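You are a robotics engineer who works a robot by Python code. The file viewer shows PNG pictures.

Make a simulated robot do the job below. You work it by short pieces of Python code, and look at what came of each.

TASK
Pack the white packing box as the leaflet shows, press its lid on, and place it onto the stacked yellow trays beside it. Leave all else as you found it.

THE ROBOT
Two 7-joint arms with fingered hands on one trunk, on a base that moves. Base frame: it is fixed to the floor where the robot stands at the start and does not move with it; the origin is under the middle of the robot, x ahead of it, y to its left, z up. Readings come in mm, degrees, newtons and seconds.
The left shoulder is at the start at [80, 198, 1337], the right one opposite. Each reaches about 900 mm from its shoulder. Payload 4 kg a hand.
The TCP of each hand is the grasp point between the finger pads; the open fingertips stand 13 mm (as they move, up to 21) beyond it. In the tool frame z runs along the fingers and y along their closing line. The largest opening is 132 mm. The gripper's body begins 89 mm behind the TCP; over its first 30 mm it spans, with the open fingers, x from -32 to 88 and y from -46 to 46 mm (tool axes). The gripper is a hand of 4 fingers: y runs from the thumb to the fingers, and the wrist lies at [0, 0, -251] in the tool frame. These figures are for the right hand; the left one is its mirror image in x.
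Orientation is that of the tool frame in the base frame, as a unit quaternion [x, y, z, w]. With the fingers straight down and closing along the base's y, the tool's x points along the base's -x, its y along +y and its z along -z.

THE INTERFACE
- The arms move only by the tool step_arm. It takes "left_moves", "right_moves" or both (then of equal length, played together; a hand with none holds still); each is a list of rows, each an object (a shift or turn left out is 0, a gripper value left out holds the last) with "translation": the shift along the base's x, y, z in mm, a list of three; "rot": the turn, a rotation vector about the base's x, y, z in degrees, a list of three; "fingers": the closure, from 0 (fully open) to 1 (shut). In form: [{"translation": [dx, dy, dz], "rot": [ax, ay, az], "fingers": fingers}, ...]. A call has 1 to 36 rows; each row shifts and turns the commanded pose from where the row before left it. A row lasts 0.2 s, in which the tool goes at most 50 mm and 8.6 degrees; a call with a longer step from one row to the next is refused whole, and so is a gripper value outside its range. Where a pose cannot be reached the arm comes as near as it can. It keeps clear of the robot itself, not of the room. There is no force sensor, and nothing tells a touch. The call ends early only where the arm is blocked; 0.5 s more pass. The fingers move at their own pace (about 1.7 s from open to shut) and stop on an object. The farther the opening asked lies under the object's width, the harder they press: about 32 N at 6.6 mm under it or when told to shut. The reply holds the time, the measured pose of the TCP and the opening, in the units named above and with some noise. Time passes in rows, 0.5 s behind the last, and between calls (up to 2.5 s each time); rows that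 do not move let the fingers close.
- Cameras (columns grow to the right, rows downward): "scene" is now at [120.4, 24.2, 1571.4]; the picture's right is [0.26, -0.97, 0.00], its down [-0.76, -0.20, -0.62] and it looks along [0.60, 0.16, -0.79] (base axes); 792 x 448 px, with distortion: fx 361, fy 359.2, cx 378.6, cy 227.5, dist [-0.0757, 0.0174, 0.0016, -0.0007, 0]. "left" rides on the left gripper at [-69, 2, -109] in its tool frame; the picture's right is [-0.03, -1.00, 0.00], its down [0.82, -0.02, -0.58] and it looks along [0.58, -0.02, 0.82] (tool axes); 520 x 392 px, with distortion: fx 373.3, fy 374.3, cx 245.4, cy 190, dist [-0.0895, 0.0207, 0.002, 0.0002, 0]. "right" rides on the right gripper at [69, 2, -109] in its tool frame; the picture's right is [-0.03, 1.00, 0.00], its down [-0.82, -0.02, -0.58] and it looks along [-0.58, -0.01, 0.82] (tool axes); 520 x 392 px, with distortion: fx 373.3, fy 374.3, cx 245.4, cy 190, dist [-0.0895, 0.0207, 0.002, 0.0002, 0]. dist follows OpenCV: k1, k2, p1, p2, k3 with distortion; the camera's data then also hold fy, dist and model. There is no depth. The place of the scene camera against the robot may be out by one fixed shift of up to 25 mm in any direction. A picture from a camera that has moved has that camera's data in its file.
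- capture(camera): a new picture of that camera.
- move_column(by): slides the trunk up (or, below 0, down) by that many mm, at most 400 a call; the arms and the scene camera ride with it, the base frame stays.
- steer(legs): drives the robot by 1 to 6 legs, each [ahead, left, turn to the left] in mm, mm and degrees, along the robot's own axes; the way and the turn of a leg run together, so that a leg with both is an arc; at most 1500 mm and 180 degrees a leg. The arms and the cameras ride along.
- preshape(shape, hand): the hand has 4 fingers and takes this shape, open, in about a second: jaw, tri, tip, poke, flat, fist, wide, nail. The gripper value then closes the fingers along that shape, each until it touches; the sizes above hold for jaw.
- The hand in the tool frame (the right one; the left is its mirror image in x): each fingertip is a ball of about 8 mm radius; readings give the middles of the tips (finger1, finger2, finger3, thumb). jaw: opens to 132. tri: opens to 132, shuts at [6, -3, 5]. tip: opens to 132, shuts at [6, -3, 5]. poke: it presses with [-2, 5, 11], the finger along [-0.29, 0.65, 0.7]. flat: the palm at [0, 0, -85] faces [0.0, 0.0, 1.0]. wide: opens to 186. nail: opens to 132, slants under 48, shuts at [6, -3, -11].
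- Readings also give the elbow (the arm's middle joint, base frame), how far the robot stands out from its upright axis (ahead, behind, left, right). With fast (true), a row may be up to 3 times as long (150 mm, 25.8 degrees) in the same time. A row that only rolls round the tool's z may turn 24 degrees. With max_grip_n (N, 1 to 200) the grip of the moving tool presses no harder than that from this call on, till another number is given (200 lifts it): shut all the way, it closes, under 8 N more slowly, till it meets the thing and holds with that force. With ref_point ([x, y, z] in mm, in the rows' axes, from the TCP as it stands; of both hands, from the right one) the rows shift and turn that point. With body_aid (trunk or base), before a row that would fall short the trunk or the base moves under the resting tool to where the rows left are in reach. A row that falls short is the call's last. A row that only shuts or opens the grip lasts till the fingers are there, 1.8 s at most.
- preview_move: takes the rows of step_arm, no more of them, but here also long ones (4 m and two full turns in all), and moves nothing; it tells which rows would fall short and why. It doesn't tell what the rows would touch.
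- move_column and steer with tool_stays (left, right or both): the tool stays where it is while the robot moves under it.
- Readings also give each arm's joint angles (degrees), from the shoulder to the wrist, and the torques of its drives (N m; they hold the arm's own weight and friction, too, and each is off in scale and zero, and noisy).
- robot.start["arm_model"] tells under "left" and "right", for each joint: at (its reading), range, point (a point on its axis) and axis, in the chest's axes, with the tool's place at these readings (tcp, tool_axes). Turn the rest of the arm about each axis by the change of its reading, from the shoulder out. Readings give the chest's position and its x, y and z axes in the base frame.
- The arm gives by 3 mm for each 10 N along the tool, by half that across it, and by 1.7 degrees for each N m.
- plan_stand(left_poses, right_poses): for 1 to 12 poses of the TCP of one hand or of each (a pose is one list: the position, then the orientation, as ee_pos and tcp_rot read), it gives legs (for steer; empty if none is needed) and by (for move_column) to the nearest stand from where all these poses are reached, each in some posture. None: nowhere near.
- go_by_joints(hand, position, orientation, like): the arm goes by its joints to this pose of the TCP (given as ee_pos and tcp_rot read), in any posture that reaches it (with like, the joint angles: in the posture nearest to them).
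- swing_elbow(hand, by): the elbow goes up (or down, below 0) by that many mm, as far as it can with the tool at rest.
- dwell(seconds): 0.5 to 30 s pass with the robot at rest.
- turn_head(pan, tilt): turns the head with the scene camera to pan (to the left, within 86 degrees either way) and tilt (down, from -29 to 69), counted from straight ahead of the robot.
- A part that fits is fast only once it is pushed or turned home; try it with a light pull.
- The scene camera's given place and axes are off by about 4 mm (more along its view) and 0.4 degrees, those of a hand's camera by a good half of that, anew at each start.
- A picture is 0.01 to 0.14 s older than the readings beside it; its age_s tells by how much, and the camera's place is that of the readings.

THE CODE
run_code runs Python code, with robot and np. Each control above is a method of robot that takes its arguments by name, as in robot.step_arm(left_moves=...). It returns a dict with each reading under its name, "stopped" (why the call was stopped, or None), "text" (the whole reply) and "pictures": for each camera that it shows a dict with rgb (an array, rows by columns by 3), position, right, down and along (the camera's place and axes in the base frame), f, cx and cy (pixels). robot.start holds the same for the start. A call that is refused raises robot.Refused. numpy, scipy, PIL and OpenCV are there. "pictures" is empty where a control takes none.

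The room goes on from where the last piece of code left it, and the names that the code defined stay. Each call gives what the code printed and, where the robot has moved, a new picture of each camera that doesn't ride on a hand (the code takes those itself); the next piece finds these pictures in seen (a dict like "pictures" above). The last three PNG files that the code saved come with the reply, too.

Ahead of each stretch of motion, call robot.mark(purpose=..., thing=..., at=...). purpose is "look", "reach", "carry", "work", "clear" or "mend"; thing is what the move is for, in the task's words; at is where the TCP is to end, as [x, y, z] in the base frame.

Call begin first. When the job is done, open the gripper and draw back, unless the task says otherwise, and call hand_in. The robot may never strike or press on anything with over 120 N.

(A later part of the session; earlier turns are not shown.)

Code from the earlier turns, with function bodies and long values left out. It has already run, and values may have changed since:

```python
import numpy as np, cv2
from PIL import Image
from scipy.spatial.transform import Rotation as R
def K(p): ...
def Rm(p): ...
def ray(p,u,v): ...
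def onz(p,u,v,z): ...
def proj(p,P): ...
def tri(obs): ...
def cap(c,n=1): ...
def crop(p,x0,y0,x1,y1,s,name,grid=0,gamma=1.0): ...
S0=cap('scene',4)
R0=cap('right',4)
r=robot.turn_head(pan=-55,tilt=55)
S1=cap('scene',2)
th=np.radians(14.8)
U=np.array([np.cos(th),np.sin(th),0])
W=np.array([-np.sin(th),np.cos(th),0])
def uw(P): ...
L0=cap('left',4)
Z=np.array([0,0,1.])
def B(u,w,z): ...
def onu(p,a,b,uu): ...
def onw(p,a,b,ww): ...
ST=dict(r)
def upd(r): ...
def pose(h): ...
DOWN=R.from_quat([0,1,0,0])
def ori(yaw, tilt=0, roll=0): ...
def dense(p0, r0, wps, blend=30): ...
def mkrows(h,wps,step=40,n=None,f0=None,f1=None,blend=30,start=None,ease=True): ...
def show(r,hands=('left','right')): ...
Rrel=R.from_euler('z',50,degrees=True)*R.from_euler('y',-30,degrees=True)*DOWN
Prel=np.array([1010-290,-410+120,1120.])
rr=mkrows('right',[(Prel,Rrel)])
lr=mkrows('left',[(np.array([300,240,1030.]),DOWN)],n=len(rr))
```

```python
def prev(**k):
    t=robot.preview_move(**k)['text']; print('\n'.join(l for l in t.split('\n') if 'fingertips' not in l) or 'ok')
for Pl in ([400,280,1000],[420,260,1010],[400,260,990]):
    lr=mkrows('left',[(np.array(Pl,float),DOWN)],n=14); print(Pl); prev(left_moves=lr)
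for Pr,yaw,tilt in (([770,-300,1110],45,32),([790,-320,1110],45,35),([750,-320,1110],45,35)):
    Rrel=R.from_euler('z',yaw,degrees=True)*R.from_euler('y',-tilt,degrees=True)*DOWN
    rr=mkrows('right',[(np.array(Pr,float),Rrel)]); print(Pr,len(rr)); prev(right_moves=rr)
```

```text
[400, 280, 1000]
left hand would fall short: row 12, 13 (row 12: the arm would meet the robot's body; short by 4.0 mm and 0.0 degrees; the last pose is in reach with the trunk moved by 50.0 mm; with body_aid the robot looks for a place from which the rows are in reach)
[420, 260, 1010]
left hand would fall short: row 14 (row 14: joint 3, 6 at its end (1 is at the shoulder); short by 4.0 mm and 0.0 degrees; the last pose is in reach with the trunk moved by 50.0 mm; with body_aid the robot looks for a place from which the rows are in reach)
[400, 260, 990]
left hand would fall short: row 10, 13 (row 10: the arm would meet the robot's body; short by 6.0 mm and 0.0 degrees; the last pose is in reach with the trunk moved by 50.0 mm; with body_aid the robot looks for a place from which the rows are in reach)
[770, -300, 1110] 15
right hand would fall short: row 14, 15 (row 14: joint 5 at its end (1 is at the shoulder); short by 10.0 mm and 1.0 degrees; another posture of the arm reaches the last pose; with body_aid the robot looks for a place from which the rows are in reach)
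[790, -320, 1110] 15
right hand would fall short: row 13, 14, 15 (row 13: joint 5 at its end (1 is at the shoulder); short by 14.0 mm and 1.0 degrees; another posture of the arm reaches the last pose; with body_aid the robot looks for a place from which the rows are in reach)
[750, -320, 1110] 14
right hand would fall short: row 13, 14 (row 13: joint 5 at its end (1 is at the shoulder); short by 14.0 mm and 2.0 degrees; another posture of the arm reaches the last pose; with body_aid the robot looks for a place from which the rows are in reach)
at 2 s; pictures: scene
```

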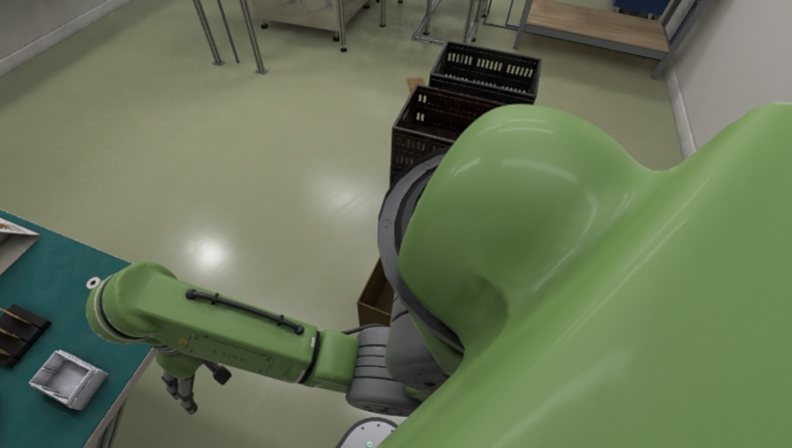

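```python
from scipy.optimize import least_squares
AM=robot.start['arm_model']
def fk(h,q,pts=False):
    m=AM[h]; Rr=np.eye(3); t=np.zeros(3); out=[]
    for i in range(7):
        a=np.array(m['axis'][i]); a=a/np.linalg.norm(a); c=np.array(m['point'][i])
        out.append(Rr@c+t)
        Ri=R.from_rotvec(a*np.radians(q[i]-m['at'][i])).as_matrix()
        t=Rr@(c-Ri@c)+t; Rr=Rr@Ri
    p=Rr@np.array(m['tcp'])+t; M=Rr@np.array(m['tool_axes']).T
    return (p,M,out) if pts else (p,M)
def ik(h,p,Rt,q0,reg=0.02):
    rg=np.array(AM[h]['range']); Mt=Rt.as_matrix(); q0=np.clip(np.array(q0,float),rg[:,0]+.01,rg[:,1]-.01)
    def f(q):
        a,M=fk(h,q); return np.r_[a-p,np.degrees(R.from_matrix(M@Mt.T).as_rotvec())*5,reg*(q-q0)]
    s=least_squares(f,q0,bounds=(rg[:,0],rg[:,1]),max_nfev=40)
    return s.x,np.linalg.norm(s.fun[:6])
def track(h,rel0,wps,q0,n=12):
    at,Lt=dense(rel0[0],rel0[1],wps); q=np.array(q0,float); worst=0
    for s in np.linspace(0,Lt,n+1)[1:]:
        p,r_,k=at(s); q,e=ik(h,p,r_,q); worst=max(worst,e)
    return q,worst
def rel(yaw,tilt=0,roll=0): return ori(yaw-14.8,tilt,roll)
qR=ST['right_joint angles']; qL=ST['left_joint angles']
p0,M0=fk('right',qR); r0=(p0,R.from_matrix(M0))
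for ch in (1337,1420):
  for Pr,yaw,tilt in (([770,-300,1110],45,32),([760,-300,1110],45,22),([760,-320,1140],45,15),([740,-300,1140],35,20)):
    q,e=track('right',r0,[(np.array(Pr)-[0,0,ch],rel(yaw,tilt))],qR); print(ch,Pr,yaw,tilt,q,round(e,1))
for ch in (1337,1420):
  for Pr,yaw,tilt in (([460,120,900],0,0),([460,120,1030],0,0),([650,100,900],0,0),([650,100,1000],0,0),([530,-60,890],0,0),([400,-100,890],0,0)):
    q,e=track('right',r0,[(np.array(Pr)-[0,0,ch],rel(yaw,tilt))],qR); print(ch,Pr,yaw,tilt,q,round(e,1))
```

```text
1337 [770, -300, 1110] 45 32 [ 17.3  72.4 -12.   54.7 164.  121.2  -6. ] 17.7
1337 [760, -300, 1110] 45 22 [ 15.3  74.    9.6  19.5 162.4 112.   -4.4] 0.0
1337 [760, -320, 1140] 45 15 [ 14.8  93.8 -12.   18.8 156.3 112.   -4.8] 9.1
1337 [740, -300, 1140] 35 20 [ 14.3  61.1  27.7  24.4 152.1 123.8   1.9] 0.0
1420 [770, -300, 1110] 45 32 [ 16.   64.3 -12.1  57.8 164.  114.4  -3.5] 37.8
1420 [760, -300, 1110] 45 22 [ 15.1  73.6 -11.9  38.6 164.  107.7  -3. ] 4.7
1420 [760, -320, 1140] 45 15 [ 14.8  86.5 -12.   18.8 161.1 102.1  -1.6] 8.7
1420 [740, -300, 1140] 35 20 [ 14.3  53.9  24.7  27.9 157.4 114.    5.6] 0.0
1337 [460, 120, 900] 0 0 [-39.8  16.1  31.8  60.2 127.1 138.6  76.9] 0.0
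1337 [460, 120, 1030] 0 0 [-39.8  13.1  63.7  40.9 106.7 163.   56.5] 0.0
1337 [650, 100, 900] 0 0 [-27.5  73.6 -12.1  18.8 152.1  93.3  89.6] 18.4
1337 [650, 100, 1000] 0 0 [-27.5  82.1 -11.9  18.9 145.5 107.9  83. ] 2.6
1337 [530, -60, 890] 0 0 [-17.    7.3  40.4  59.6 128.2 137.1  55.2] 0.0
1337 [400, -100, 890] 0 0 [-17.  -26.2  55.8  82.8 120.3 147.4  47.3] 0.0
1420 [460, 120, 900] 0 0 [-39.8  18.8  20.9  56.2 140.1 118.2  89.9] 0.0
1420 [460, 120, 1030] 0 0 [-39.8  15.3  39.8  58.5 117.9 150.3  67.7] 0.0
1420 [650, 100, 900] 0 0 [-27.5  66.5 -12.1  18.8 156.9  80.9  94.4] 40.4
1420 [650, 100, 1000] 0 0 [-27.5  75.  -12.1  18.8 151.   95.8  88.6] 14.9
1420 [530, -60, 890] 0 0 [-17.   11.   27.4  57.3 140.3 117.9  67.3] 0.0
1420 [400, -100, 890] 0 0 [-17.  -20.   38.5  83.2 134.8 127.2  61.7] 0.0
at 2 s; pictures: none, as the robot has not moved
```

```python
CAMT={'right':(np.array([69,2,-109.]),None),'left':(np.array([-69,2,-109.]),None)}
for h,p in (('right',R0),('left',L0)):
    tp,tr=pose(h); CAMT[h]=(tr.inv().apply(p['position']-tp), (tr.as_matrix().T@Rm(p).T).T); print(h,CAMT[h][0],np.round(CAMT[h][1],3).tolist())
def camat(h,p,Rt):
    q=dict(R0); M=Rt.as_matrix(); q['position']=p+M@CAMT[h][0]; A=(M@CAMT[h][1].T).T; q['right'],q['down'],q['along']=A; return q
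su,sw=240,-100
LC=np.array([[1030-su,-240-sw,845],[1419-su,-240-sw,845],[1419-su,-100-sw,1086],[1030-su,-100-sw,1086.]])
res=[]
for cu,cw,cz in [(1000,-470,1170),(1040,-470,1170),(1070,-460,1170),(1040,-450,1220),(1070,-430,1220)]:
  c=np.array([cu-su,cw-sw,cz]); dirs=[(x-c)/np.linalg.norm(x-c) for x in LC]; a=np.mean(dirs,0); a/=np.linalg.norm(a)
  for roll in range(-90,91,30):
    rt=np.cross(Z,a); rt/=np.linalg.norm(rt); dn=np.cross(a,rt)
    Q=R.from_rotvec(a*np.radians(roll)).as_matrix(); A=np.array([Q@rt,Q@dn,a])
    Rt=R.from_matrix(A.T@CAMT['right'][1]); p=c-Rt.apply(CAMT['right'][0])
    q,e=track('right',r0,[(p-[0,0,1337],Rt)],qR,8)
    if e<30: print((cu,cw,cz),roll,round(e),q.round(),'rot',round(np.degrees((Rt*DOWN.inv()).magnitude())),proj(camat('right',p,Rt),LC).round().tolist())
    res.append(((cu,cw,cz),roll,p,Rt,q,e))
```

```text
right [  69.     1.7 -109.6] [[-0.025, 1.0, 0.001], [-0.817, -0.02, -0.577], [-0.576, -0.015, 0.817]]
left [ -68.1    2.6 -108.1] [[-0.027, -1.0, -0.0], [0.816, -0.022, -0.578], [0.577, -0.016, 0.816]]
(1000, -470, 1170) -30 21 [ 11.  73. -12.  52. 164. 103. -31.] rot 86 [[427.0, 78.0], [130.0, 62.0], [76.0, 253.0], [359.0, 372.0]]
(1040, -450, 1220) -60 25 [  8.  70. -12.  60. 164.  93. -52.] rot 114 [[458.0, 191.0], [209.0, 21.0], [52.0, 152.0], [268.0, 406.0]]
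(1040, -450, 1220) -30 25 [  9.  88. -12.  27. 164.  93. -31.] rot 88 [[429.0, 84.0], [129.0, 62.0], [59.0, 254.0], [372.0, 366.0]]
at 2 s; pictures: none, as the robot has not moved
```

```python
from scipy.optimize import minimize
su,sw=250,-110
LC=np.array([[1030-su,-240-sw,845],[1419-su,-240-sw,845],[1419-su,-100-sw,1086],[1030-su,-100-sw,1086.]])
def cost(q,verbose=False):
    p,M=fk('right',q); p=p+[0,0,1337]; cm=camat('right',p,R.from_matrix(M))
    cc=(LC-cm['position'])@Rm(cm).T
    if (cc[:,2]<50).any(): return 1e5
    px=cc[:,:2]/cc[:,2:]*373+[245,190]
    pen=np.sum(np.maximum(0,85-px[:,0])**2+np.maximum(0,px[:,0]-415)**2+np.maximum(0,10-px[:,1])**2+np.maximum(0,px[:,1]-380)**2)
    n=np.array([0,-.865,.5]); v=cm['position']-(LC[1]+LC[2])/2; d=np.linalg.norm(v); resol=d/373/((v@n)/d)
    pen+=np.maximum(0,p[1]+sw+380)**2
    if verbose: print(q.round(),'tcp',p,'cam',cm['position']+[su,sw,0],'res',round(resol,2),px.round().tolist(),'rot',np.degrees((R.from_matrix(M)*DOWN.inv()).magnitude()))
    return resol*100+pen*.05
bd=[(-60,60),(-40,90),(-8,90),(24,140),(0,159),(30,160),(-160,160)]
s=minimize(cost,[15.3,74,9.6,25,158,112,-4.4],bounds=bd,method='L-BFGS-B'); cost(s.x,True); qlook=s.x
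p,M=fk('right',qlook); Pl=p+[1.5,0,1337]; Rl=R.from_matrix(M)
rr=mkrows('right',[(Pl,Rl)]); print(len(rr)); prev(right_moves=rr)
for P in ([430,270,975],[440,270,990]):
    lr=mkrows('left',[(np.array(P,float),DOWN)],n=len(rr)); prev(left_moves=lr,right_moves=rr)
```

```text
[ 12.  87.  -1.  28. 159.  97. -52.] tcp [ 837.3 -316.8 1237.9] cam [1037.3 -498.4 1333.5] res 2.23 [[418.0, 191.0], [197.0, 87.0], [82.0, 213.0], [311.0, 382.0]] rot 106.3146080315377
18
every row is in reach
every row is in reach
every row is in reach
at 2 s; pictures: scene
```

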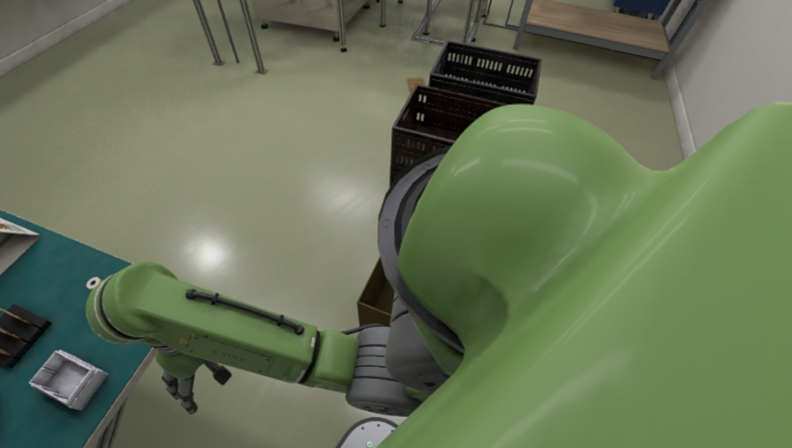

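```python
su,sw=250,-110
tgt=B(su,sw,0)
Rst=R.from_euler('z',14.8,degrees=True)
robot.mark(purpose='look',thing='leaflet',at=[float(x) for x in tgt+Rst.apply(Pl)])
lr=mkrows('left',[(np.array([440,270,990.]),DOWN)],n=len(rr))
show(robot.step_arm(left_moves=lr,right_moves=rr))
def leg_to(u,w,head=14.8):
    x,y,hd=ST['robot x, y, heading']; d=B(u,w,0)[:2]-[x,y]; dt=np.radians(head-hd)
    a=-(np.radians(hd)+dt/2); k=1 if abs(dt)<1e-3 else (dt/2)/np.sin(dt/2)
    return [float(k*(np.cos(a)*d[0]-np.sin(a)*d[1])),float(k*(np.sin(a)*d[0]+np.cos(a)*d[1])),float(np.degrees(dt))]
lg=leg_to(su,sw); print(lg)
r=robot.steer(legs=[lg]); show(r)
r=robot.turn_head(pan=8,tilt=58); upd(r)
R1=cap('right',6); S2=cap('scene',4)
crop(R1,0,0,520,392,3,'a.png',50)
```

```text
t 6.4 stopped None
left uwz [493.6 148.  987.8] z-axis [0.001, 0.002, -1.0] y-axis [0.257, 0.966, 0.002] grip 132.2 J [11.3, -32.6, 91.4, 56.9, 66.3, -155.3, 144.9] elbow [ 200.   167.7 1141.3]
right uwz [ 733.1 -521.5 1239.1] z-axis [0.549, -0.104, -0.829] y-axis [-0.833, 0.012, -0.553] grip 131.8 J [11.8, 86.0, 6.9, 18.4, 160.8, 93.6, -51.3] elbow [ 324.7 -359.6 1371.2]
base [-0.3, 0.8, 0.1] chest [   3.4   -1.9 1340.1] out [921.0, 275.0, 352.0, 417.0]
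[262.9324017650965, -78.15994989124115, 14.700000000000001]
t 9.3 stopped None
left uwz [689.6 155.3 989.9] z-axis [-0.002, 0.0, -1.0] y-axis [0.004, 1.0, 0.0] grip 132.2 J [11.3, -32.8, 91.7, 56.8, 66.3, -155.4, 145.0] elbow [ 397.7   98.5 1141.6]
right uwz [1091.3 -430.1 1237.9] z-axis [0.558, 0.036, -0.829] y-axis [-0.809, -0.2, -0.553] grip 131.8 J [11.8, 85.9, 7.1, 18.5, 160.8, 93.8, -51.4] elbow [ 653.9 -378.5 1372.5]
base [268.3, -46.7, 14.6] chest [ 254.4 -112.3 1338.9] out [922.0, 275.0, 352.0, 418.0]
at 11 s; pictures: scene, a.png
```

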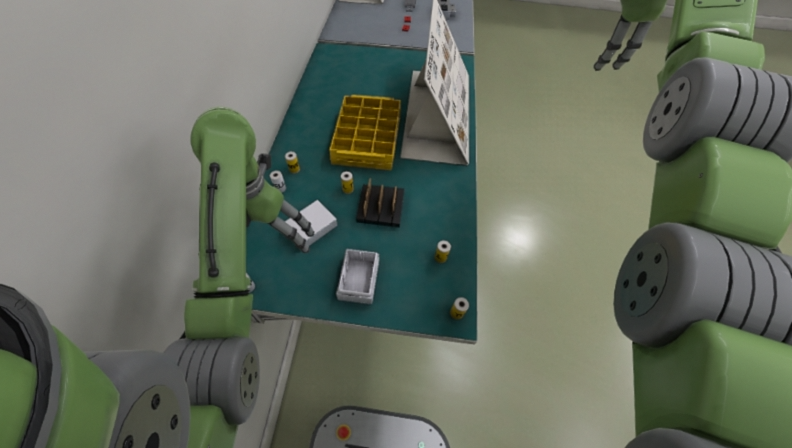

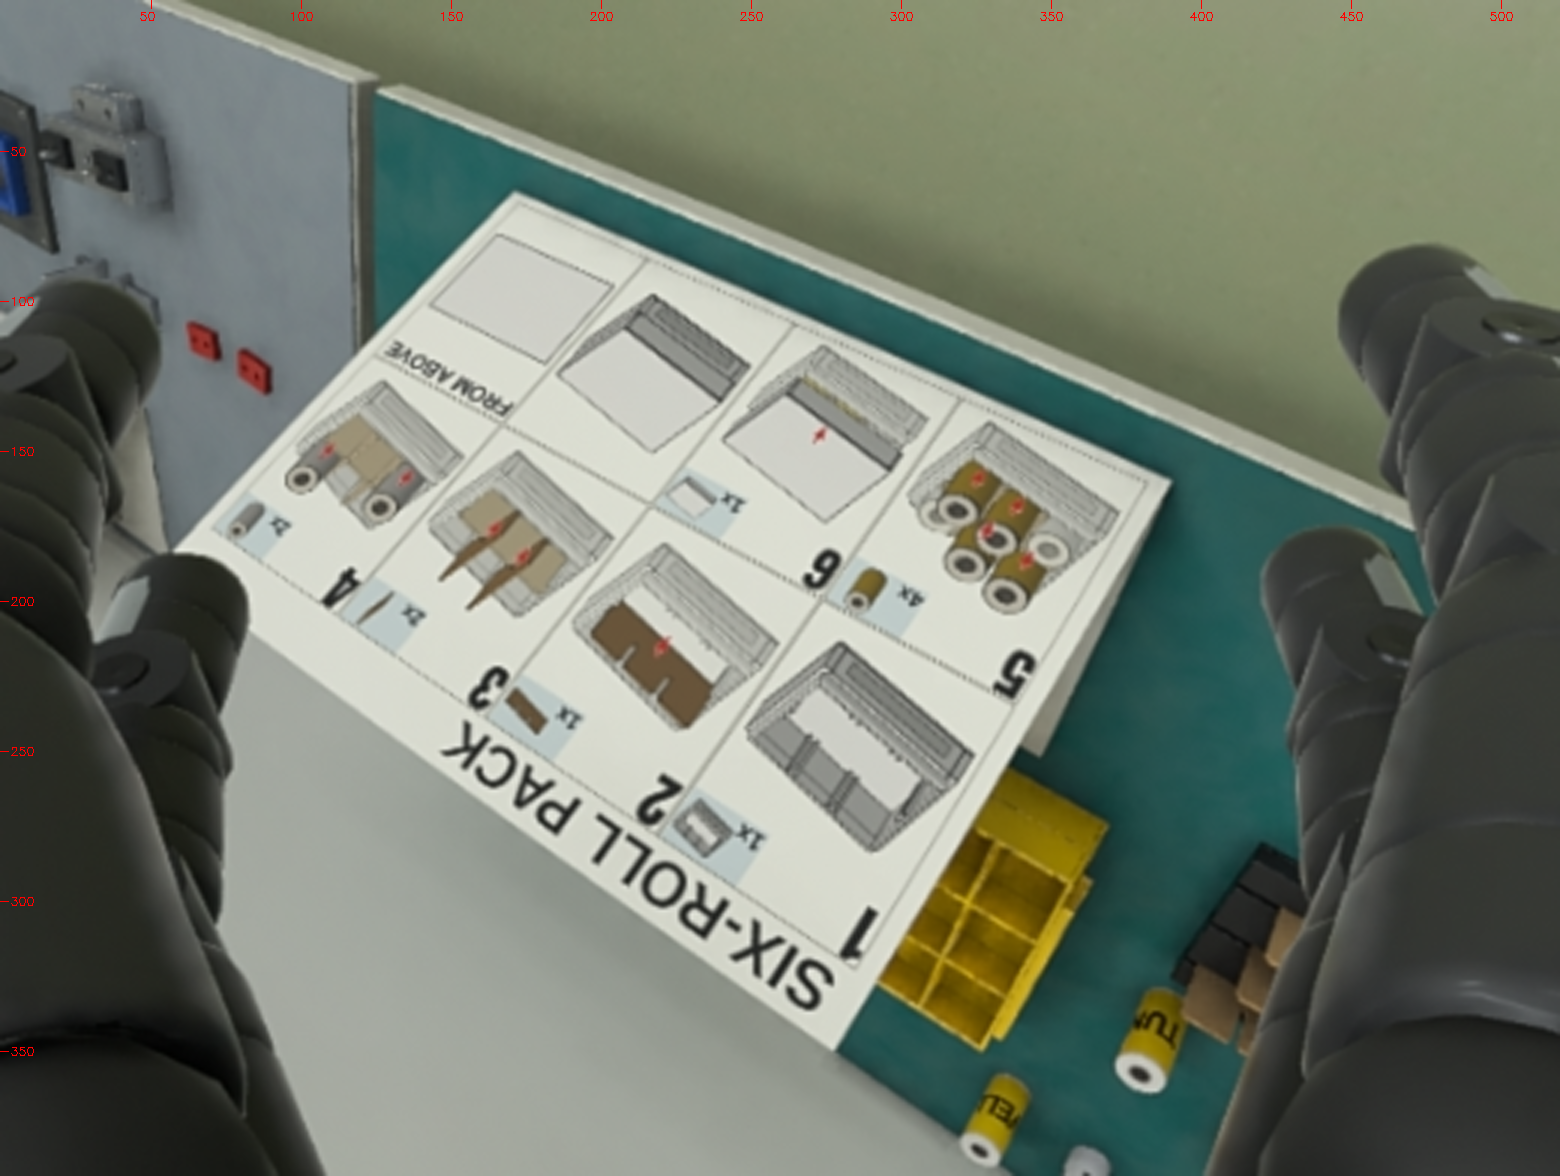

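```python
R1=cap('right',16)
def und(p,pts): return cv2.undistortPointsIter(np.array(pts,float).reshape(-1,1,2),K(p),np.array(p['dist']),None,None,(3,50,1e-9))[:,0]
cor=[(278,350),(57,186),(171.5,63.5),(390,160)]
Wd,Ht=1950,1400
H=cv2.getPerspectiveTransform(np.float32([(0,0),(Wd,0),(Wd,Ht),(0,Ht)]),np.float32(und(R1,cor)))
gx,gy=np.meshgrid(np.arange(Wd),np.arange(Ht)); g=np.stack([gx,gy,np.ones_like(gx)],-1).reshape(-1,3)@H.T
g=g/g[:,2:]; px=cv2.projectPoints(g,np.zeros(3),np.zeros(3),K(R1),R1['dist'])[0].reshape(Ht,Wd,2).astype(np.float32)
LF=cv2.remap(R1['rgb'],px[...,0],px[...,1],cv2.INTER_LANCZOS4)
Image.fromarray(LF).save('a.png')
Image.fromarray(cv2.resize(LF[150:800,950:1950],None,fx=1.6,fy=1.6,interpolation=cv2.INTER_CUBIC)).save('b.png')
Image.fromarray(cv2.resize(LF[150:1400,0:1000],None,fx=1.3,fy=1.3,interpolation=cv2.INTER_CUBIC)).save('c.png')
```

```text
at 11 s; pictures: a.png, b.png, c.png
```

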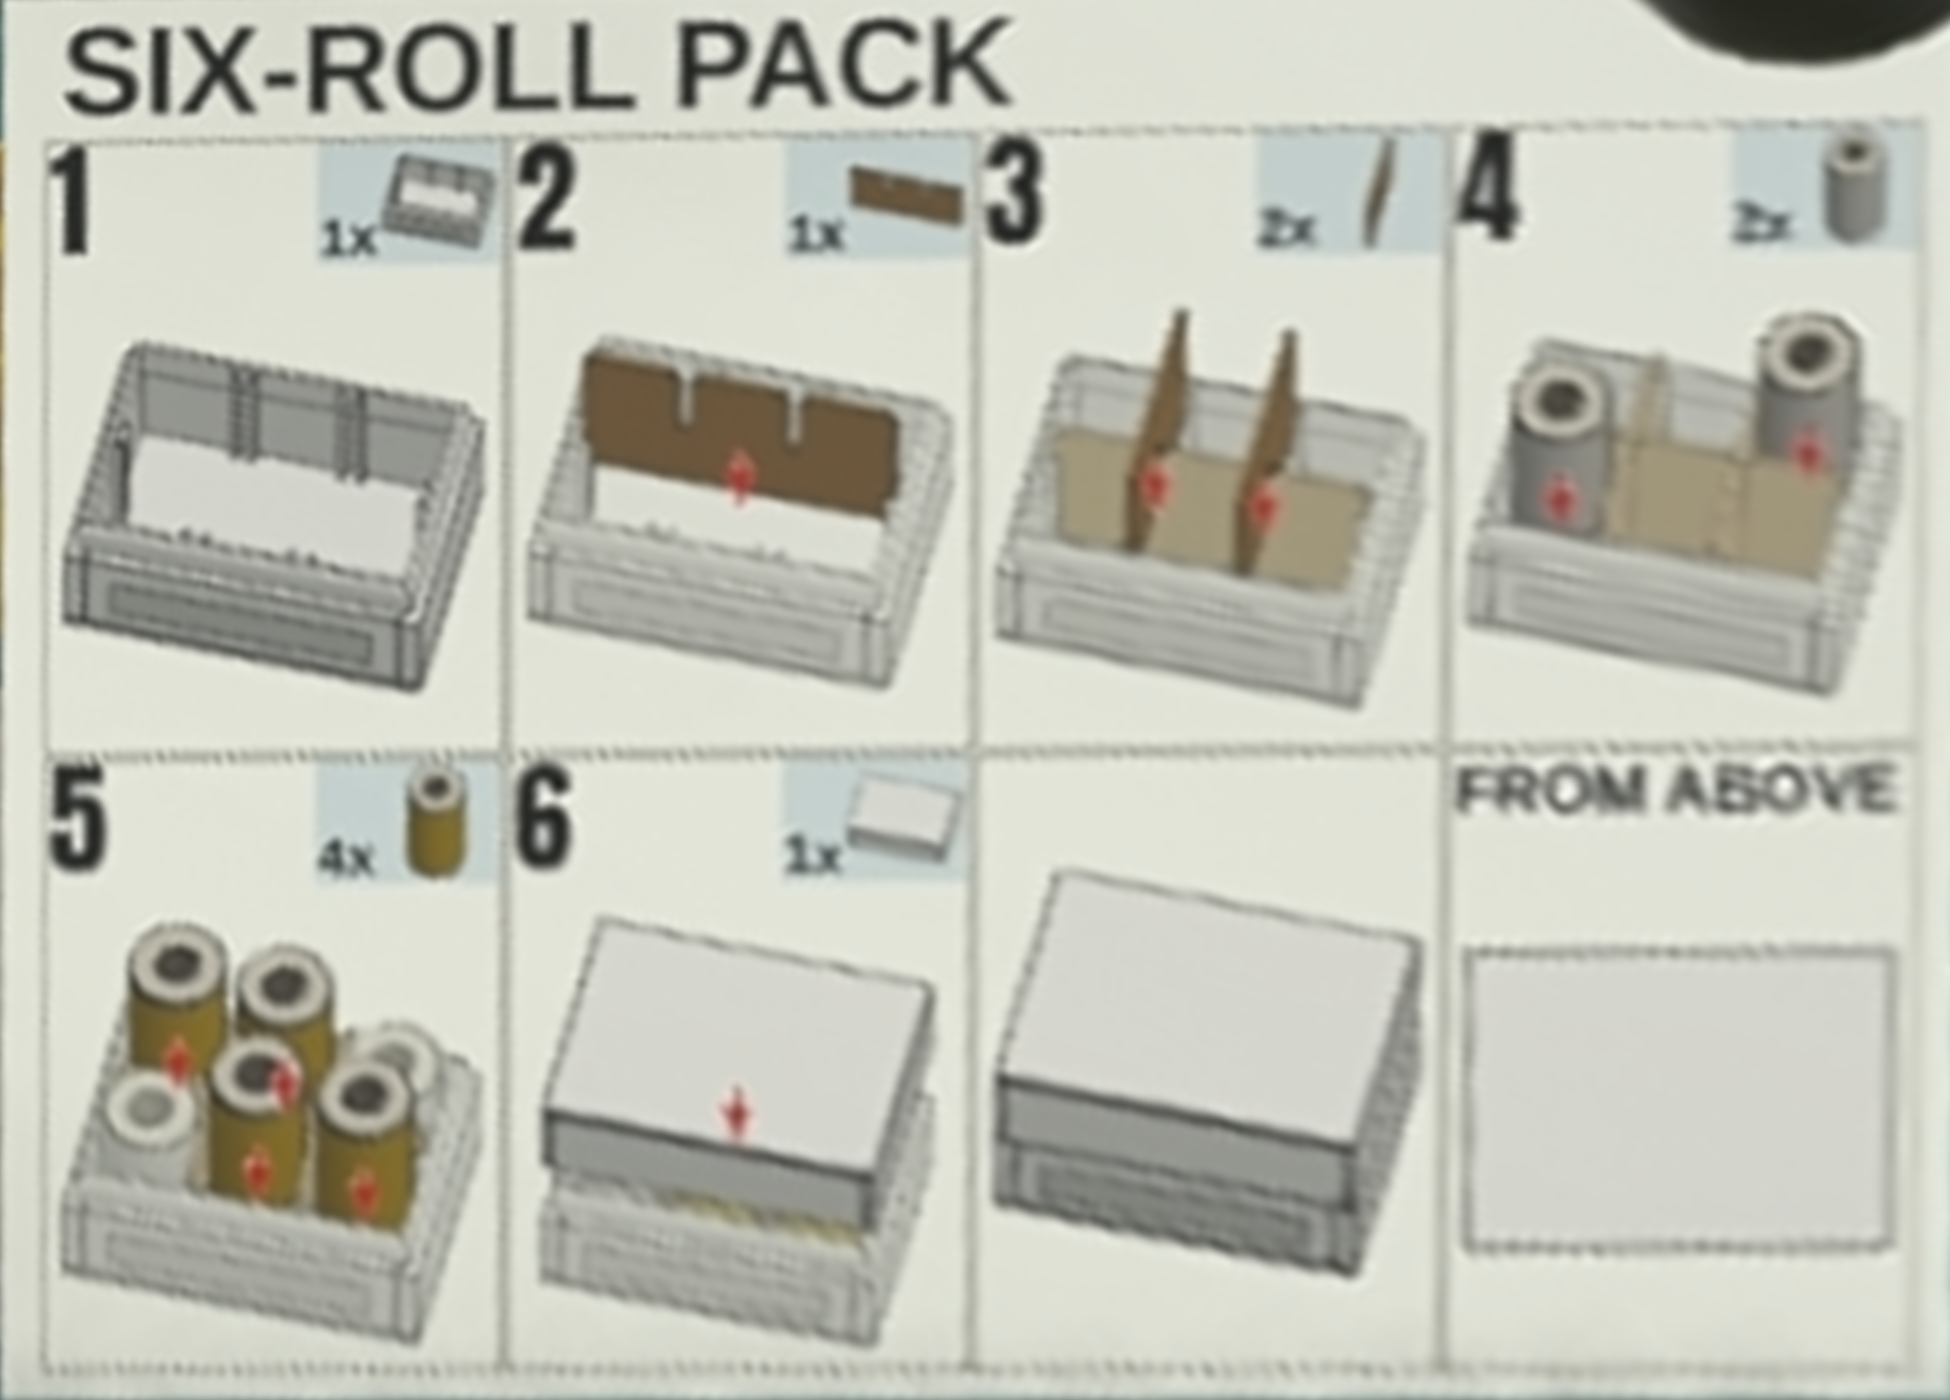

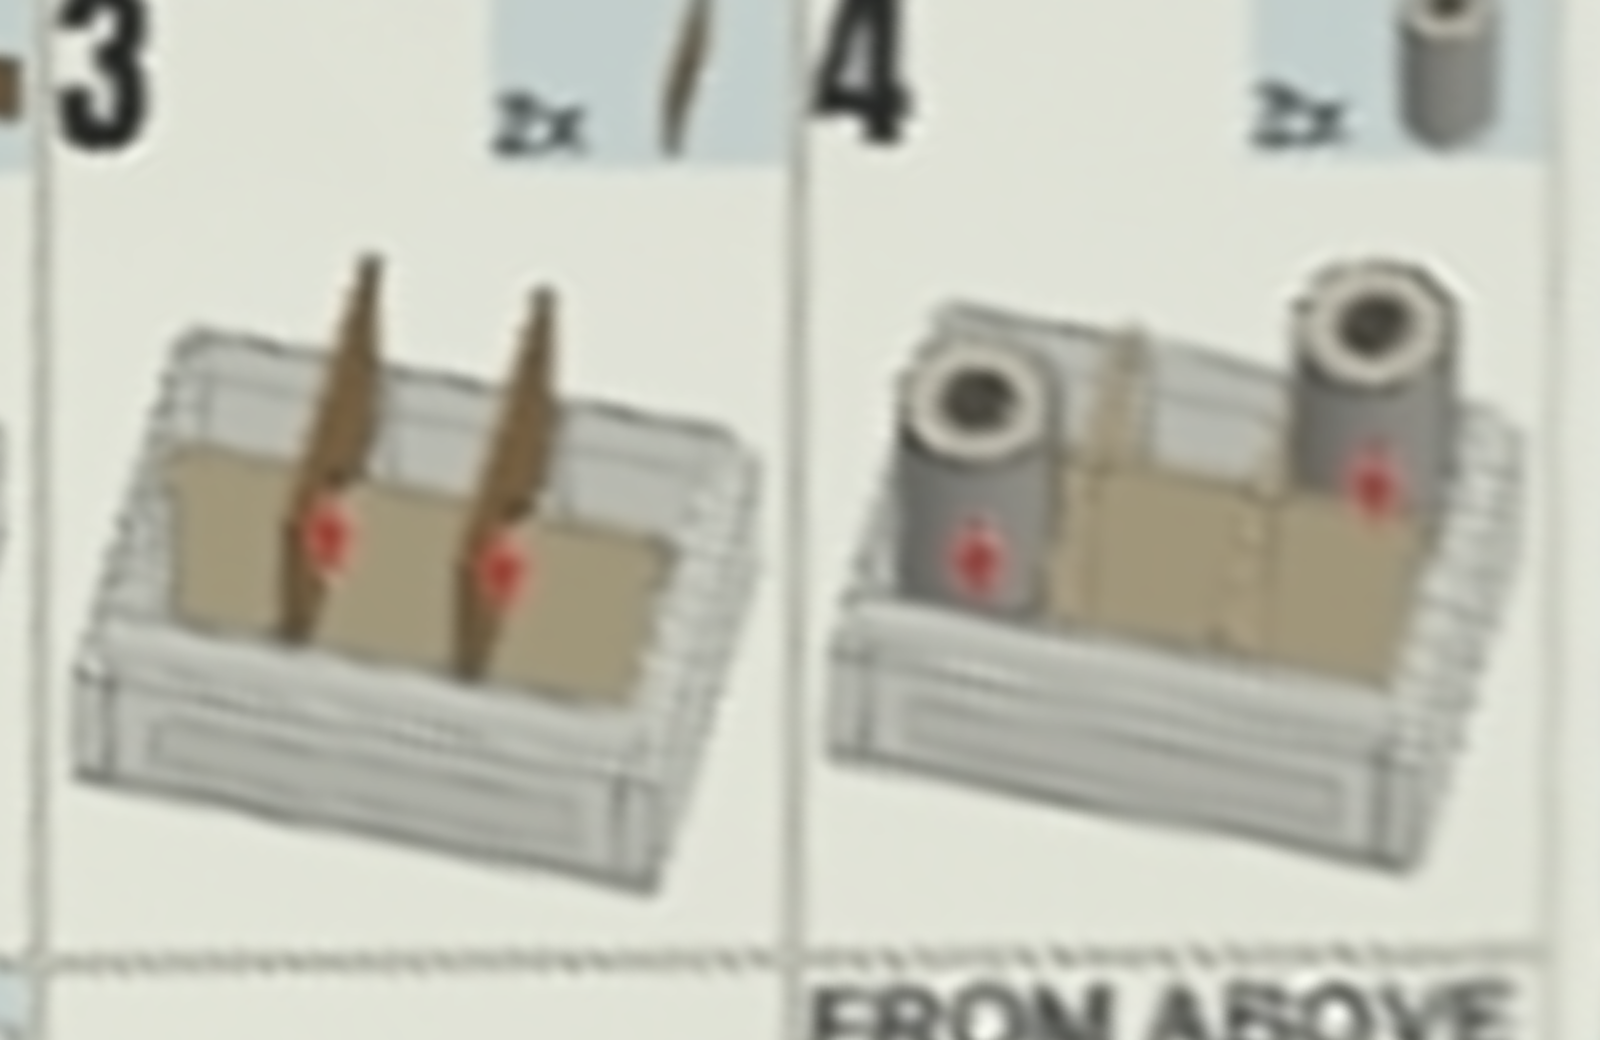

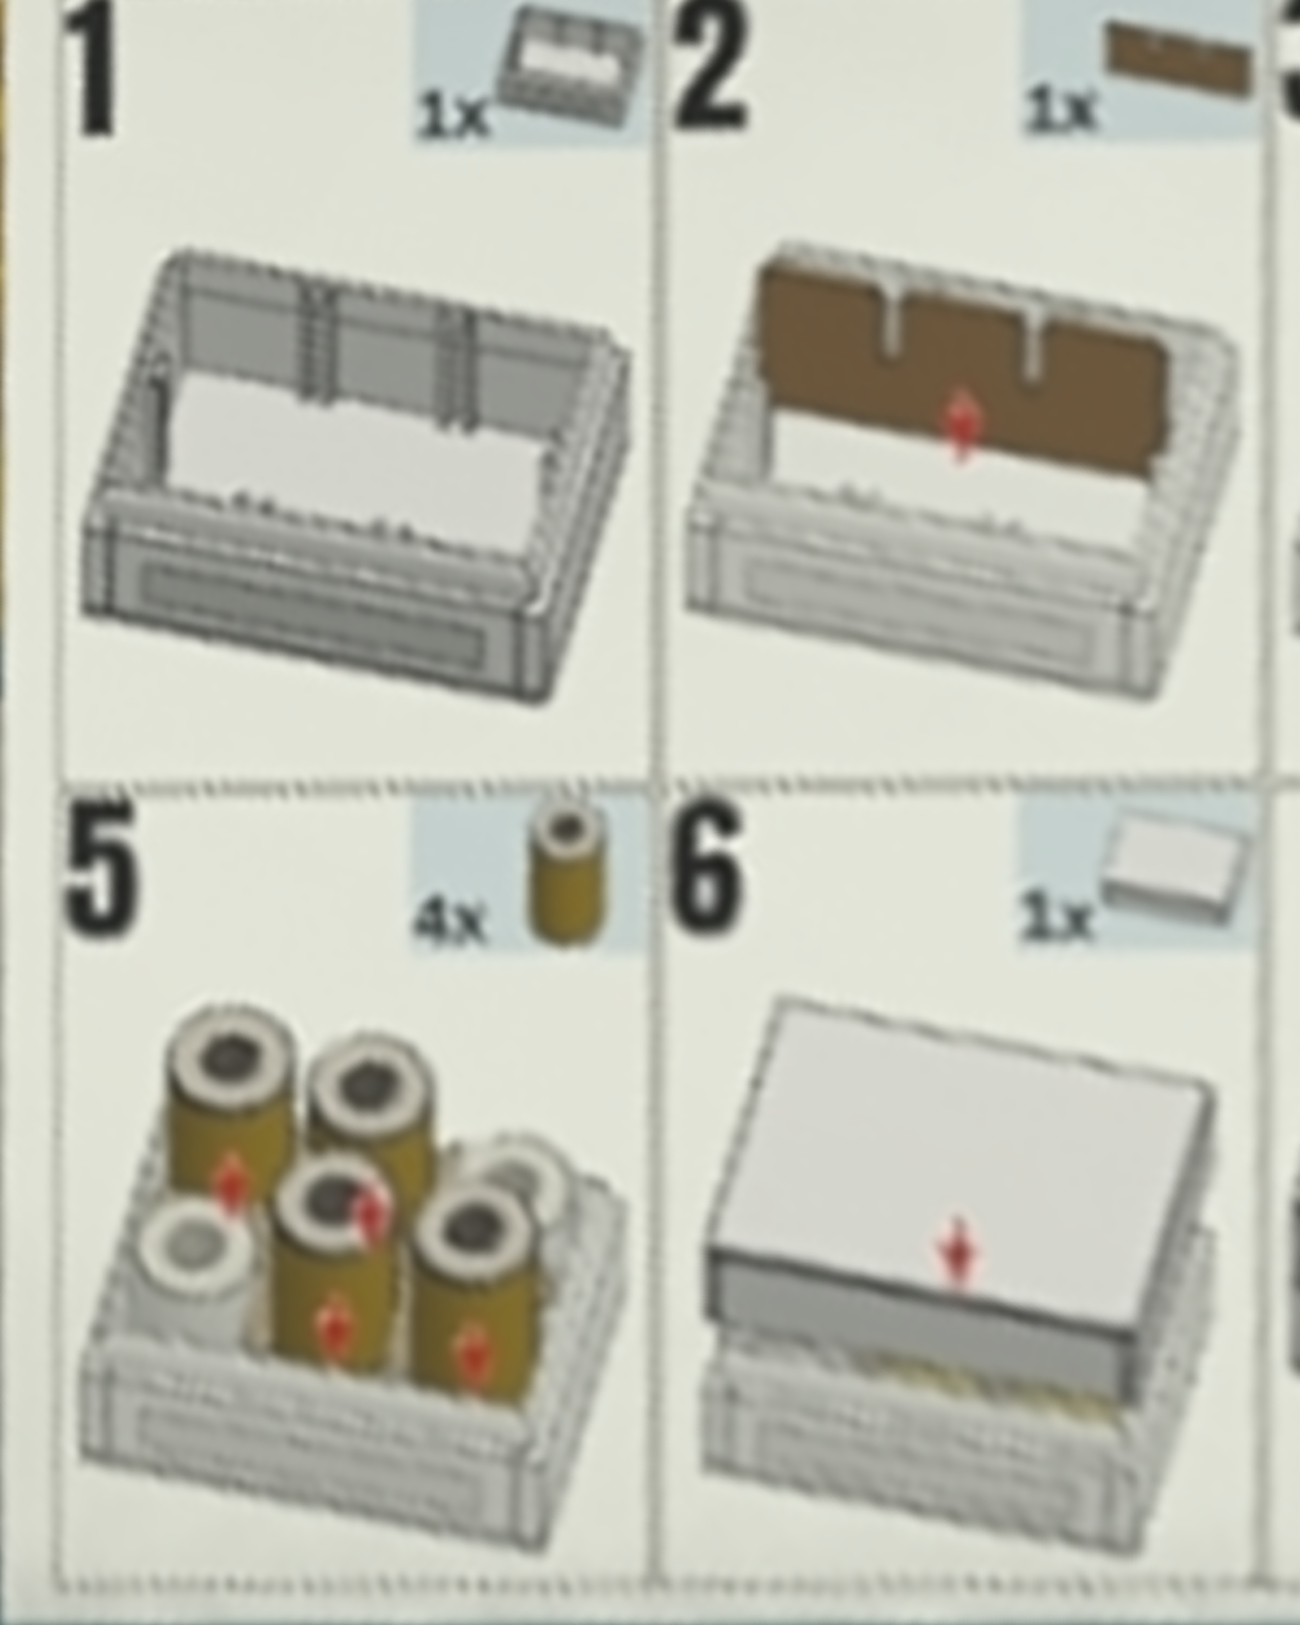

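```python
S2=cap('scene',12); L1=cap('left',8)
crop(S2,320,160,420,240,12,'a.png',10,0.8)
crop(S2,320,235,400,315,12,'b.png',10,1.2)
crop(L1,0,0,520,392,2,'c.png',50)
```

```text
at 11 s; pictures: a.png, b.png, c.png
```

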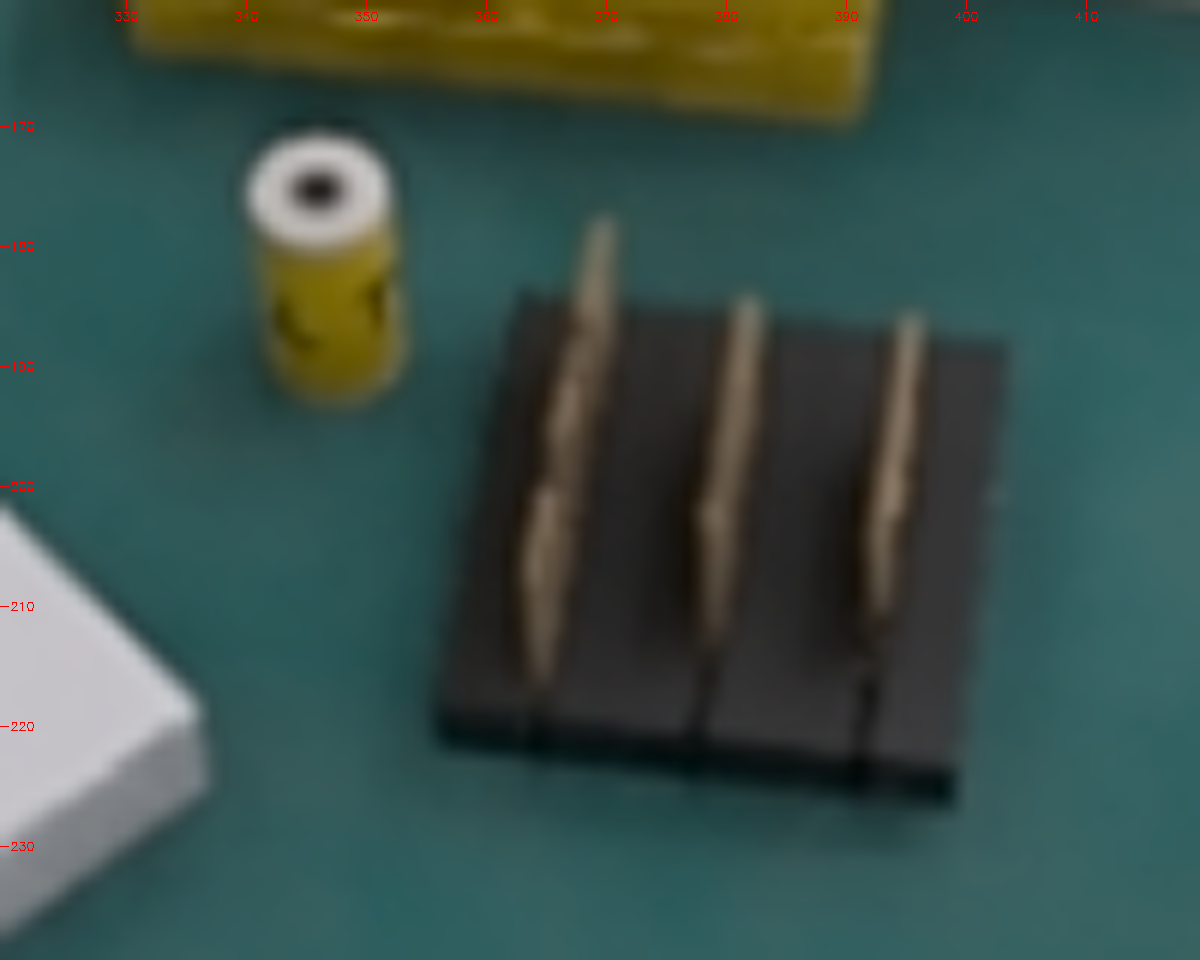

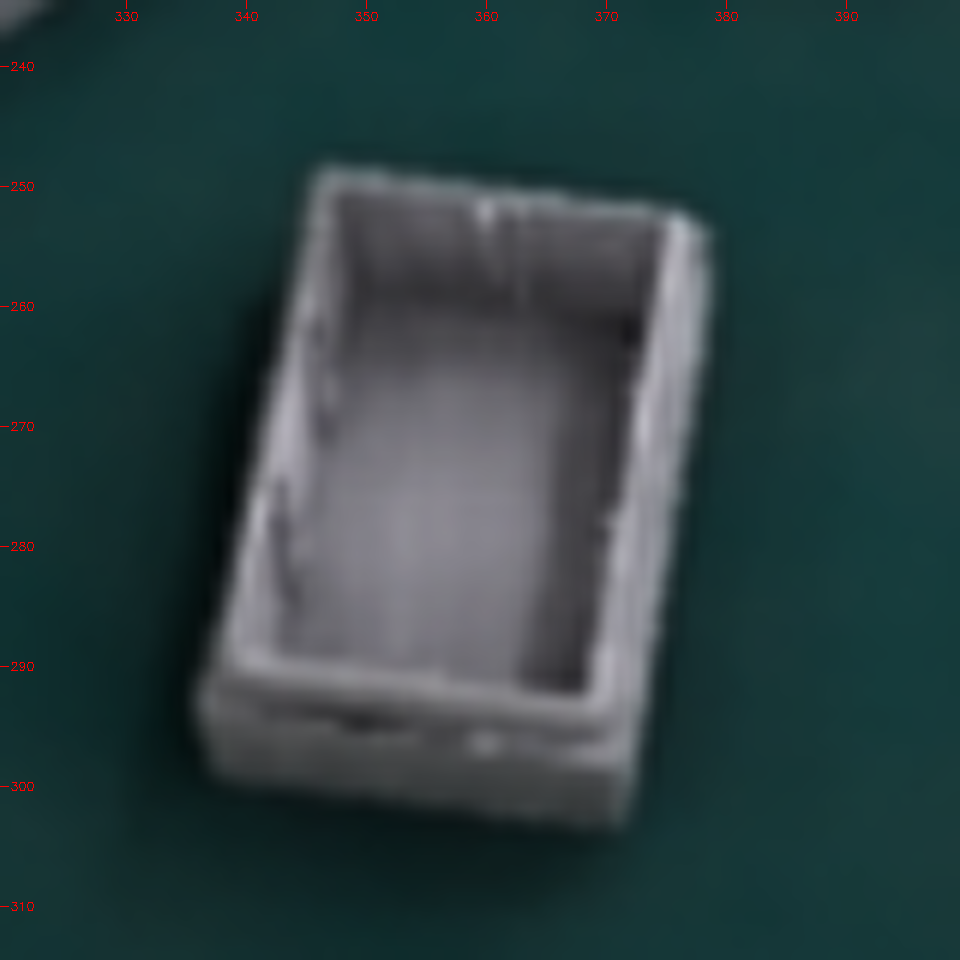

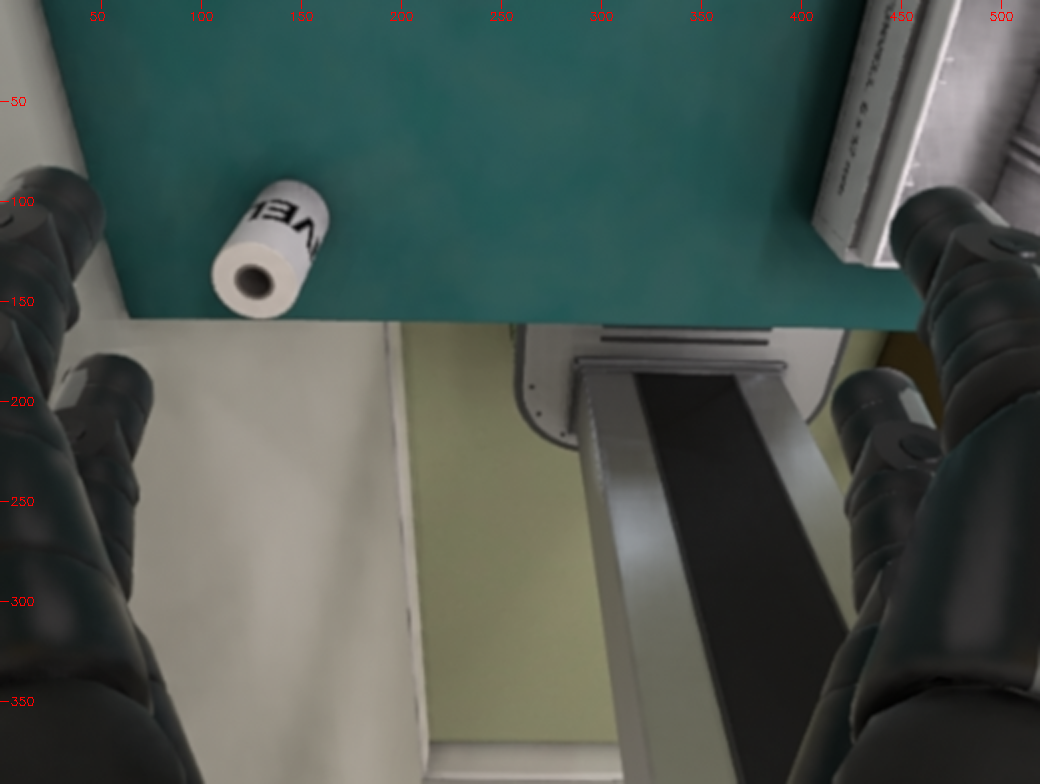

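```python
def blob(p,u,v,r=3.0,dark=True):
    g=p['rgb'].astype(float).mean(2)
    for it in range(5):
        x0,y0=int(round(u)),int(round(v)); k=int(np.ceil(r))+1
        yy,xx=np.mgrid[y0-k:y0+k+1,x0-k:x0+k+1]; G=g[yy,xx]; m=np.hypot(xx-u,yy-v)<=r
        wt=np.clip((np.percentile(G[m],75)-G) if dark else (G-np.percentile(G[m],25)),0,None)*m
        u,v=(wt*xx).sum()/wt.sum(),(wt*yy).sum()/wt.sum()
    return u,v
T={'y1':[(S0,303,149.5),(S2,291.5,156.5),(R1,326.5,383)],'y2':[(S0,354.5,160),(S2,346,175.3),(R1,379.5,357.5)],'y3':[(S0,446.8,202.3),(S2,444,246)],
   'y0':[(S2,461.5,303.5),(R0,238.5,372)],'w1':[(S0,293,165),(S2,276,176)]}
for k,o in T.items():
    o=[(p,)+blob(p,u,v,4.5 if p is R0 or p is R1 else 3.2) for p,u,v in o]; T[k]=o
    X,e=tri(o); print(k,uw(X),e,[uw(onz(p,u,v,897)) for p,u,v in o])
print('w2',uw(onz(L1,*blob(L1,127,141,13),897)))
print('corner',uw(tri([(S2,476.5,340),(R0,184,300)])[0]))
print('box foot',[uw(onz(S2,u,v,840)) for u,v in [(337.3,299.2),(371.7,303.3)]],uw(onz(L1,406.5,110,840)))
print('box rim',[uw(onz(S2,u,v,880)) for u,v in [(345.7,248.2),(377,252),(370.5,294.5),(338.5,290.5)]])
print('dividers',[uw(onz(S2,u,v,880)) for u,v in [(369.7,177.7),(364.3,207),(382,184.2),(379,202.5),(395.5,185.7),(393,204)]])
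print('rack',[uw(onz(S2,u,v,840)) for u,v in [(356,221.7),(399,226.5)]],[uw(onz(S2,u,v,853)) for u,v in [(363,183.5),(403.5,188),(399.3,223.5)]])
def path(h,wps,**k): return mkrows(h,[(B(*p),o) for p,o in wps],**k)
for nm,w_ in dict(left=[((760,60,990),ori(0)),((845,10,940),ori(0)),((845,10,880),ori(0)),((845,10,950),ori(0)),((665,0,950),ori(0)),((665,0,880),ori(0))]).items():
    prev(left_moves=path('left',w_))
prev(right_moves=path('right',[((760,-280,1060),ori(90)),((665,-170,975),ori(90))]))
```

```text
y1 [989.  225.  864.5] [array([-0.4, -1.2]), array([-0.9, -0.9]), array([ 2.8, -1.7])] [array([943.6, 212.4, 897. ]), array([957.3, 206.6, 897. ]), array([995. , 184.8, 897. ])]
y2 [939.9  64.9 864. ] [array([-0.3, -0.8]), array([-0.8, -0.8]), array([ 2.6, -1.4])] [array([898.6,  60.4, 897. ]), array([910.5,  54.8, 897. ]), array([948.7,  31.4, 897. ])]
y3 [ 774.5 -191.1  853.4] [array([0.1, 0. ]), array([-0.1, -0.1])] [array([ 735. , -179.7,  897. ]), array([ 749.2, -185.9,  897. ])]
y0 [ 629.6 -228.5  884.8] [array([0.3, 0.1]), array([ 0.6, -0. ])] [array([ 624.9, -225.7,  897. ]), array([ 608. , -222.3,  897. ])]
w1 [923.  245.4 855.9] [array([-0. , -0.1]), array([0., 0.])] [array([876.9, 230.7, 897. ]), array([890.7, 225.4, 897. ])]
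w2 [648.3 227.4 897. ]
corner [ 577.9 -271.8  827.7]
box foot [array([621.4,  23.2, 840. ]), array([622.6, -49.9, 840. ])] [649.1  34.7 840. ]
box rim [array([723.6,  21.2, 880. ]), array([723.8, -46.8, 880. ]), array([626.3, -47.6, 880. ]), array([625.8,  17.5, 880. ])]
dividers [array([925.3,  -0.1, 880. ]), array([836.6,  -1.1, 880. ]), array([909.2, -32.6, 880. ]), array([854.1, -33. , 880. ]), array([909.2, -65.4, 880. ]), array([854.3, -65.8, 880. ])]
rack [array([819. ,  17.5, 840. ]), array([819.7, -85.5, 840. ])] [array([926.4,  17.7, 853. ]), array([926.2, -84.5, 853. ]), array([819.9, -85.6, 853. ])]
every row is in reach
every row is in reach
at 11 s; pictures: scene
```

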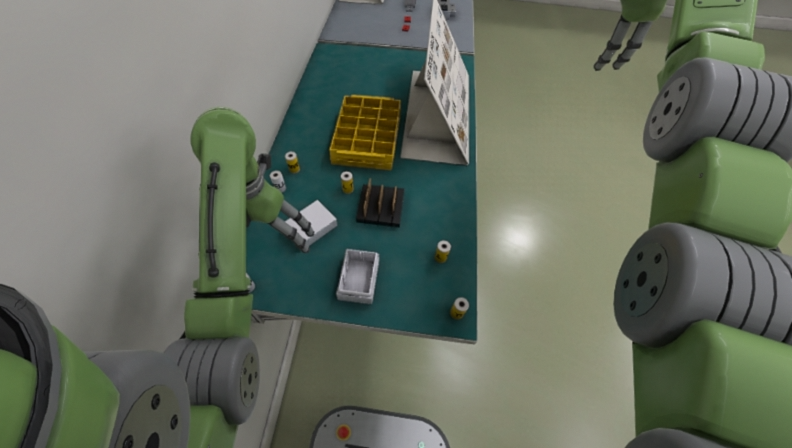

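```python
def shifted(p,d):
    q=dict(p); q['position']=p['position']+d; return q
obsB={k:[(p,u,v) for p,u,v in o] for k,o in T.items()}
obsB['cornerR']=[(S2,476.5,339.5),(R0,184,300)]
obsB['boxNL']=[(S2,337.3,299.2),(L1,406.5,110),(S0,363.7,256.3)]
obsB['boxNR']=[(S2,371.7,303.3),(R0,407.3,289.3),(S0,394.3,256.3)]
obsB['trayNR']=[(S2,391,170),(R1,369,275),(S0,389.5,156.3)]
obsB['rackFR']=[(S2,403.5,188),(R1,420.5,281),(S0,403.3,167.5)]
obsB['leafNR']=[(S2,468.5,163.5),(R1,390,160),(S0,452.5,145)]
obsB['farcorner']=[(S2,474.5,54.5),(R1,125,30.5),(S0,440.5,66)]
keys=list(obsB)
zof={'y1':57,'y2':57,'y3':57,'y0':57,'w1':57,'cornerR':0,'boxNL':0,'boxNR':0,'trayNR':0,'farcorner':0}
def resid(x):
    d=x[:3]; zt=x[3]; out=[]
    for i,k in enumerate(keys):
        X=x[4+3*i:7+3*i]
        for p,u,v in obsB[k]:
            pp=shifted(p,d) if p is S0 else shifted(p,Rst.apply(d)) if p is S2 else p
            out+=list(proj(pp,X)[0]-[u,v])
        if k in zof: out.append((X[2]-zt-zof[k])*2)
    return np.r_[out,d/15]
x0=np.r_[0,0,0,820,np.concatenate([tri(obsB[k])[0] for k in keys])]
s=least_squares(resid,x0,loss='soft_l1'); print(s.x[:4],np.sqrt(np.mean(s.fun**2)))
for i,k in enumerate(keys): print(k,uw(s.x[4+3*i:7+3*i]))
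print(np.round(s.fun,1))
dS=s.x[:3]; zt=s.x[3]; S2c=shifted(S2,Rst.apply(dS))
print('w2',uw(onz(L1,*blob(L1,127,141,13),zt+57)))
print('box rim',[uw(onz(S2c,u,v,zt+42)) for u,v in [(345.7,248.2),(377,252),(370.5,294.5),(338.5,290.5)]])
print('dividers',[uw(onz(S2c,u,v,zt+42)) for u,v in [(369.7,177.7),(364.3,207),(382,184.2),(379,202.5),(395.5,185.7),(393,204)]])
```

```text
[  5.3  -2.5  13.6 818. ] 0.6746801192118124
y1 [992.9 220.1 875. ]
y2 [944.2  59.7 875. ]
y3 [ 774.  -192.9  875. ]
y0 [ 645.6 -234.4  875.1]
w1 [923.  239.9 875. ]
cornerR [ 589.8 -278.5  818. ]
boxNL [639.9  24.7 818. ]
boxNR [639.7 -46.7 818.1]
trayNR [1027.   -45.1  818.1]
rackFR [959.1 -89.4 825.1]
leafNR [1079.8 -257.6  820.8]
farcorner [1631.2 -280.2  818. ]
[ 0.1 -0.3 -0.   0.4 -0.1  0.1 -0.   0.2 -0.1  0.3  0.3 -0.3  0.4 -0.1
  0.  -0.6 -0.1  0.4 -0.  -0.2 -0.7 -0.2 -0.5  0.2 -0.  -0.5  0.   0.3
 -0.  -0.4  0.6 -0.1  0.6 -0.1  0.9 -0.1 -0.5  0.2  0.8 -0.8  0.  -1.5
  0.2 -1.2 -0.1 -1.7 -0.7  0.1 -0.1  0.3  0.2 -0.3 -0.3 -0.5  0.   1.1
  1.7 -3.7  0.7  0.7  1.   0.   0.2 -0.2  0.1  0.3  0.1 -0.3 -0.4  0.4
 -0.1  0.2 -0.8 -0.   0.4 -0.2  0.9]
w2 [636.6 235.1 875. ]
box rim [array([746.5,  24.7, 860. ]), array([746.7, -46.7, 860. ]), array([644.5, -47.5, 860. ]), array([643.9,  20.8, 860. ])]
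dividers [array([958.1,   2.4, 860. ]), array([865.1,   1.3, 860. ]), array([941.3, -31.7, 860. ]), array([883.4, -32.1, 860. ]), array([941.2, -66.1, 860. ]), array([883.6, -66.6, 860. ])]
at 11 s; pictures: none, as the robot has not moved
```

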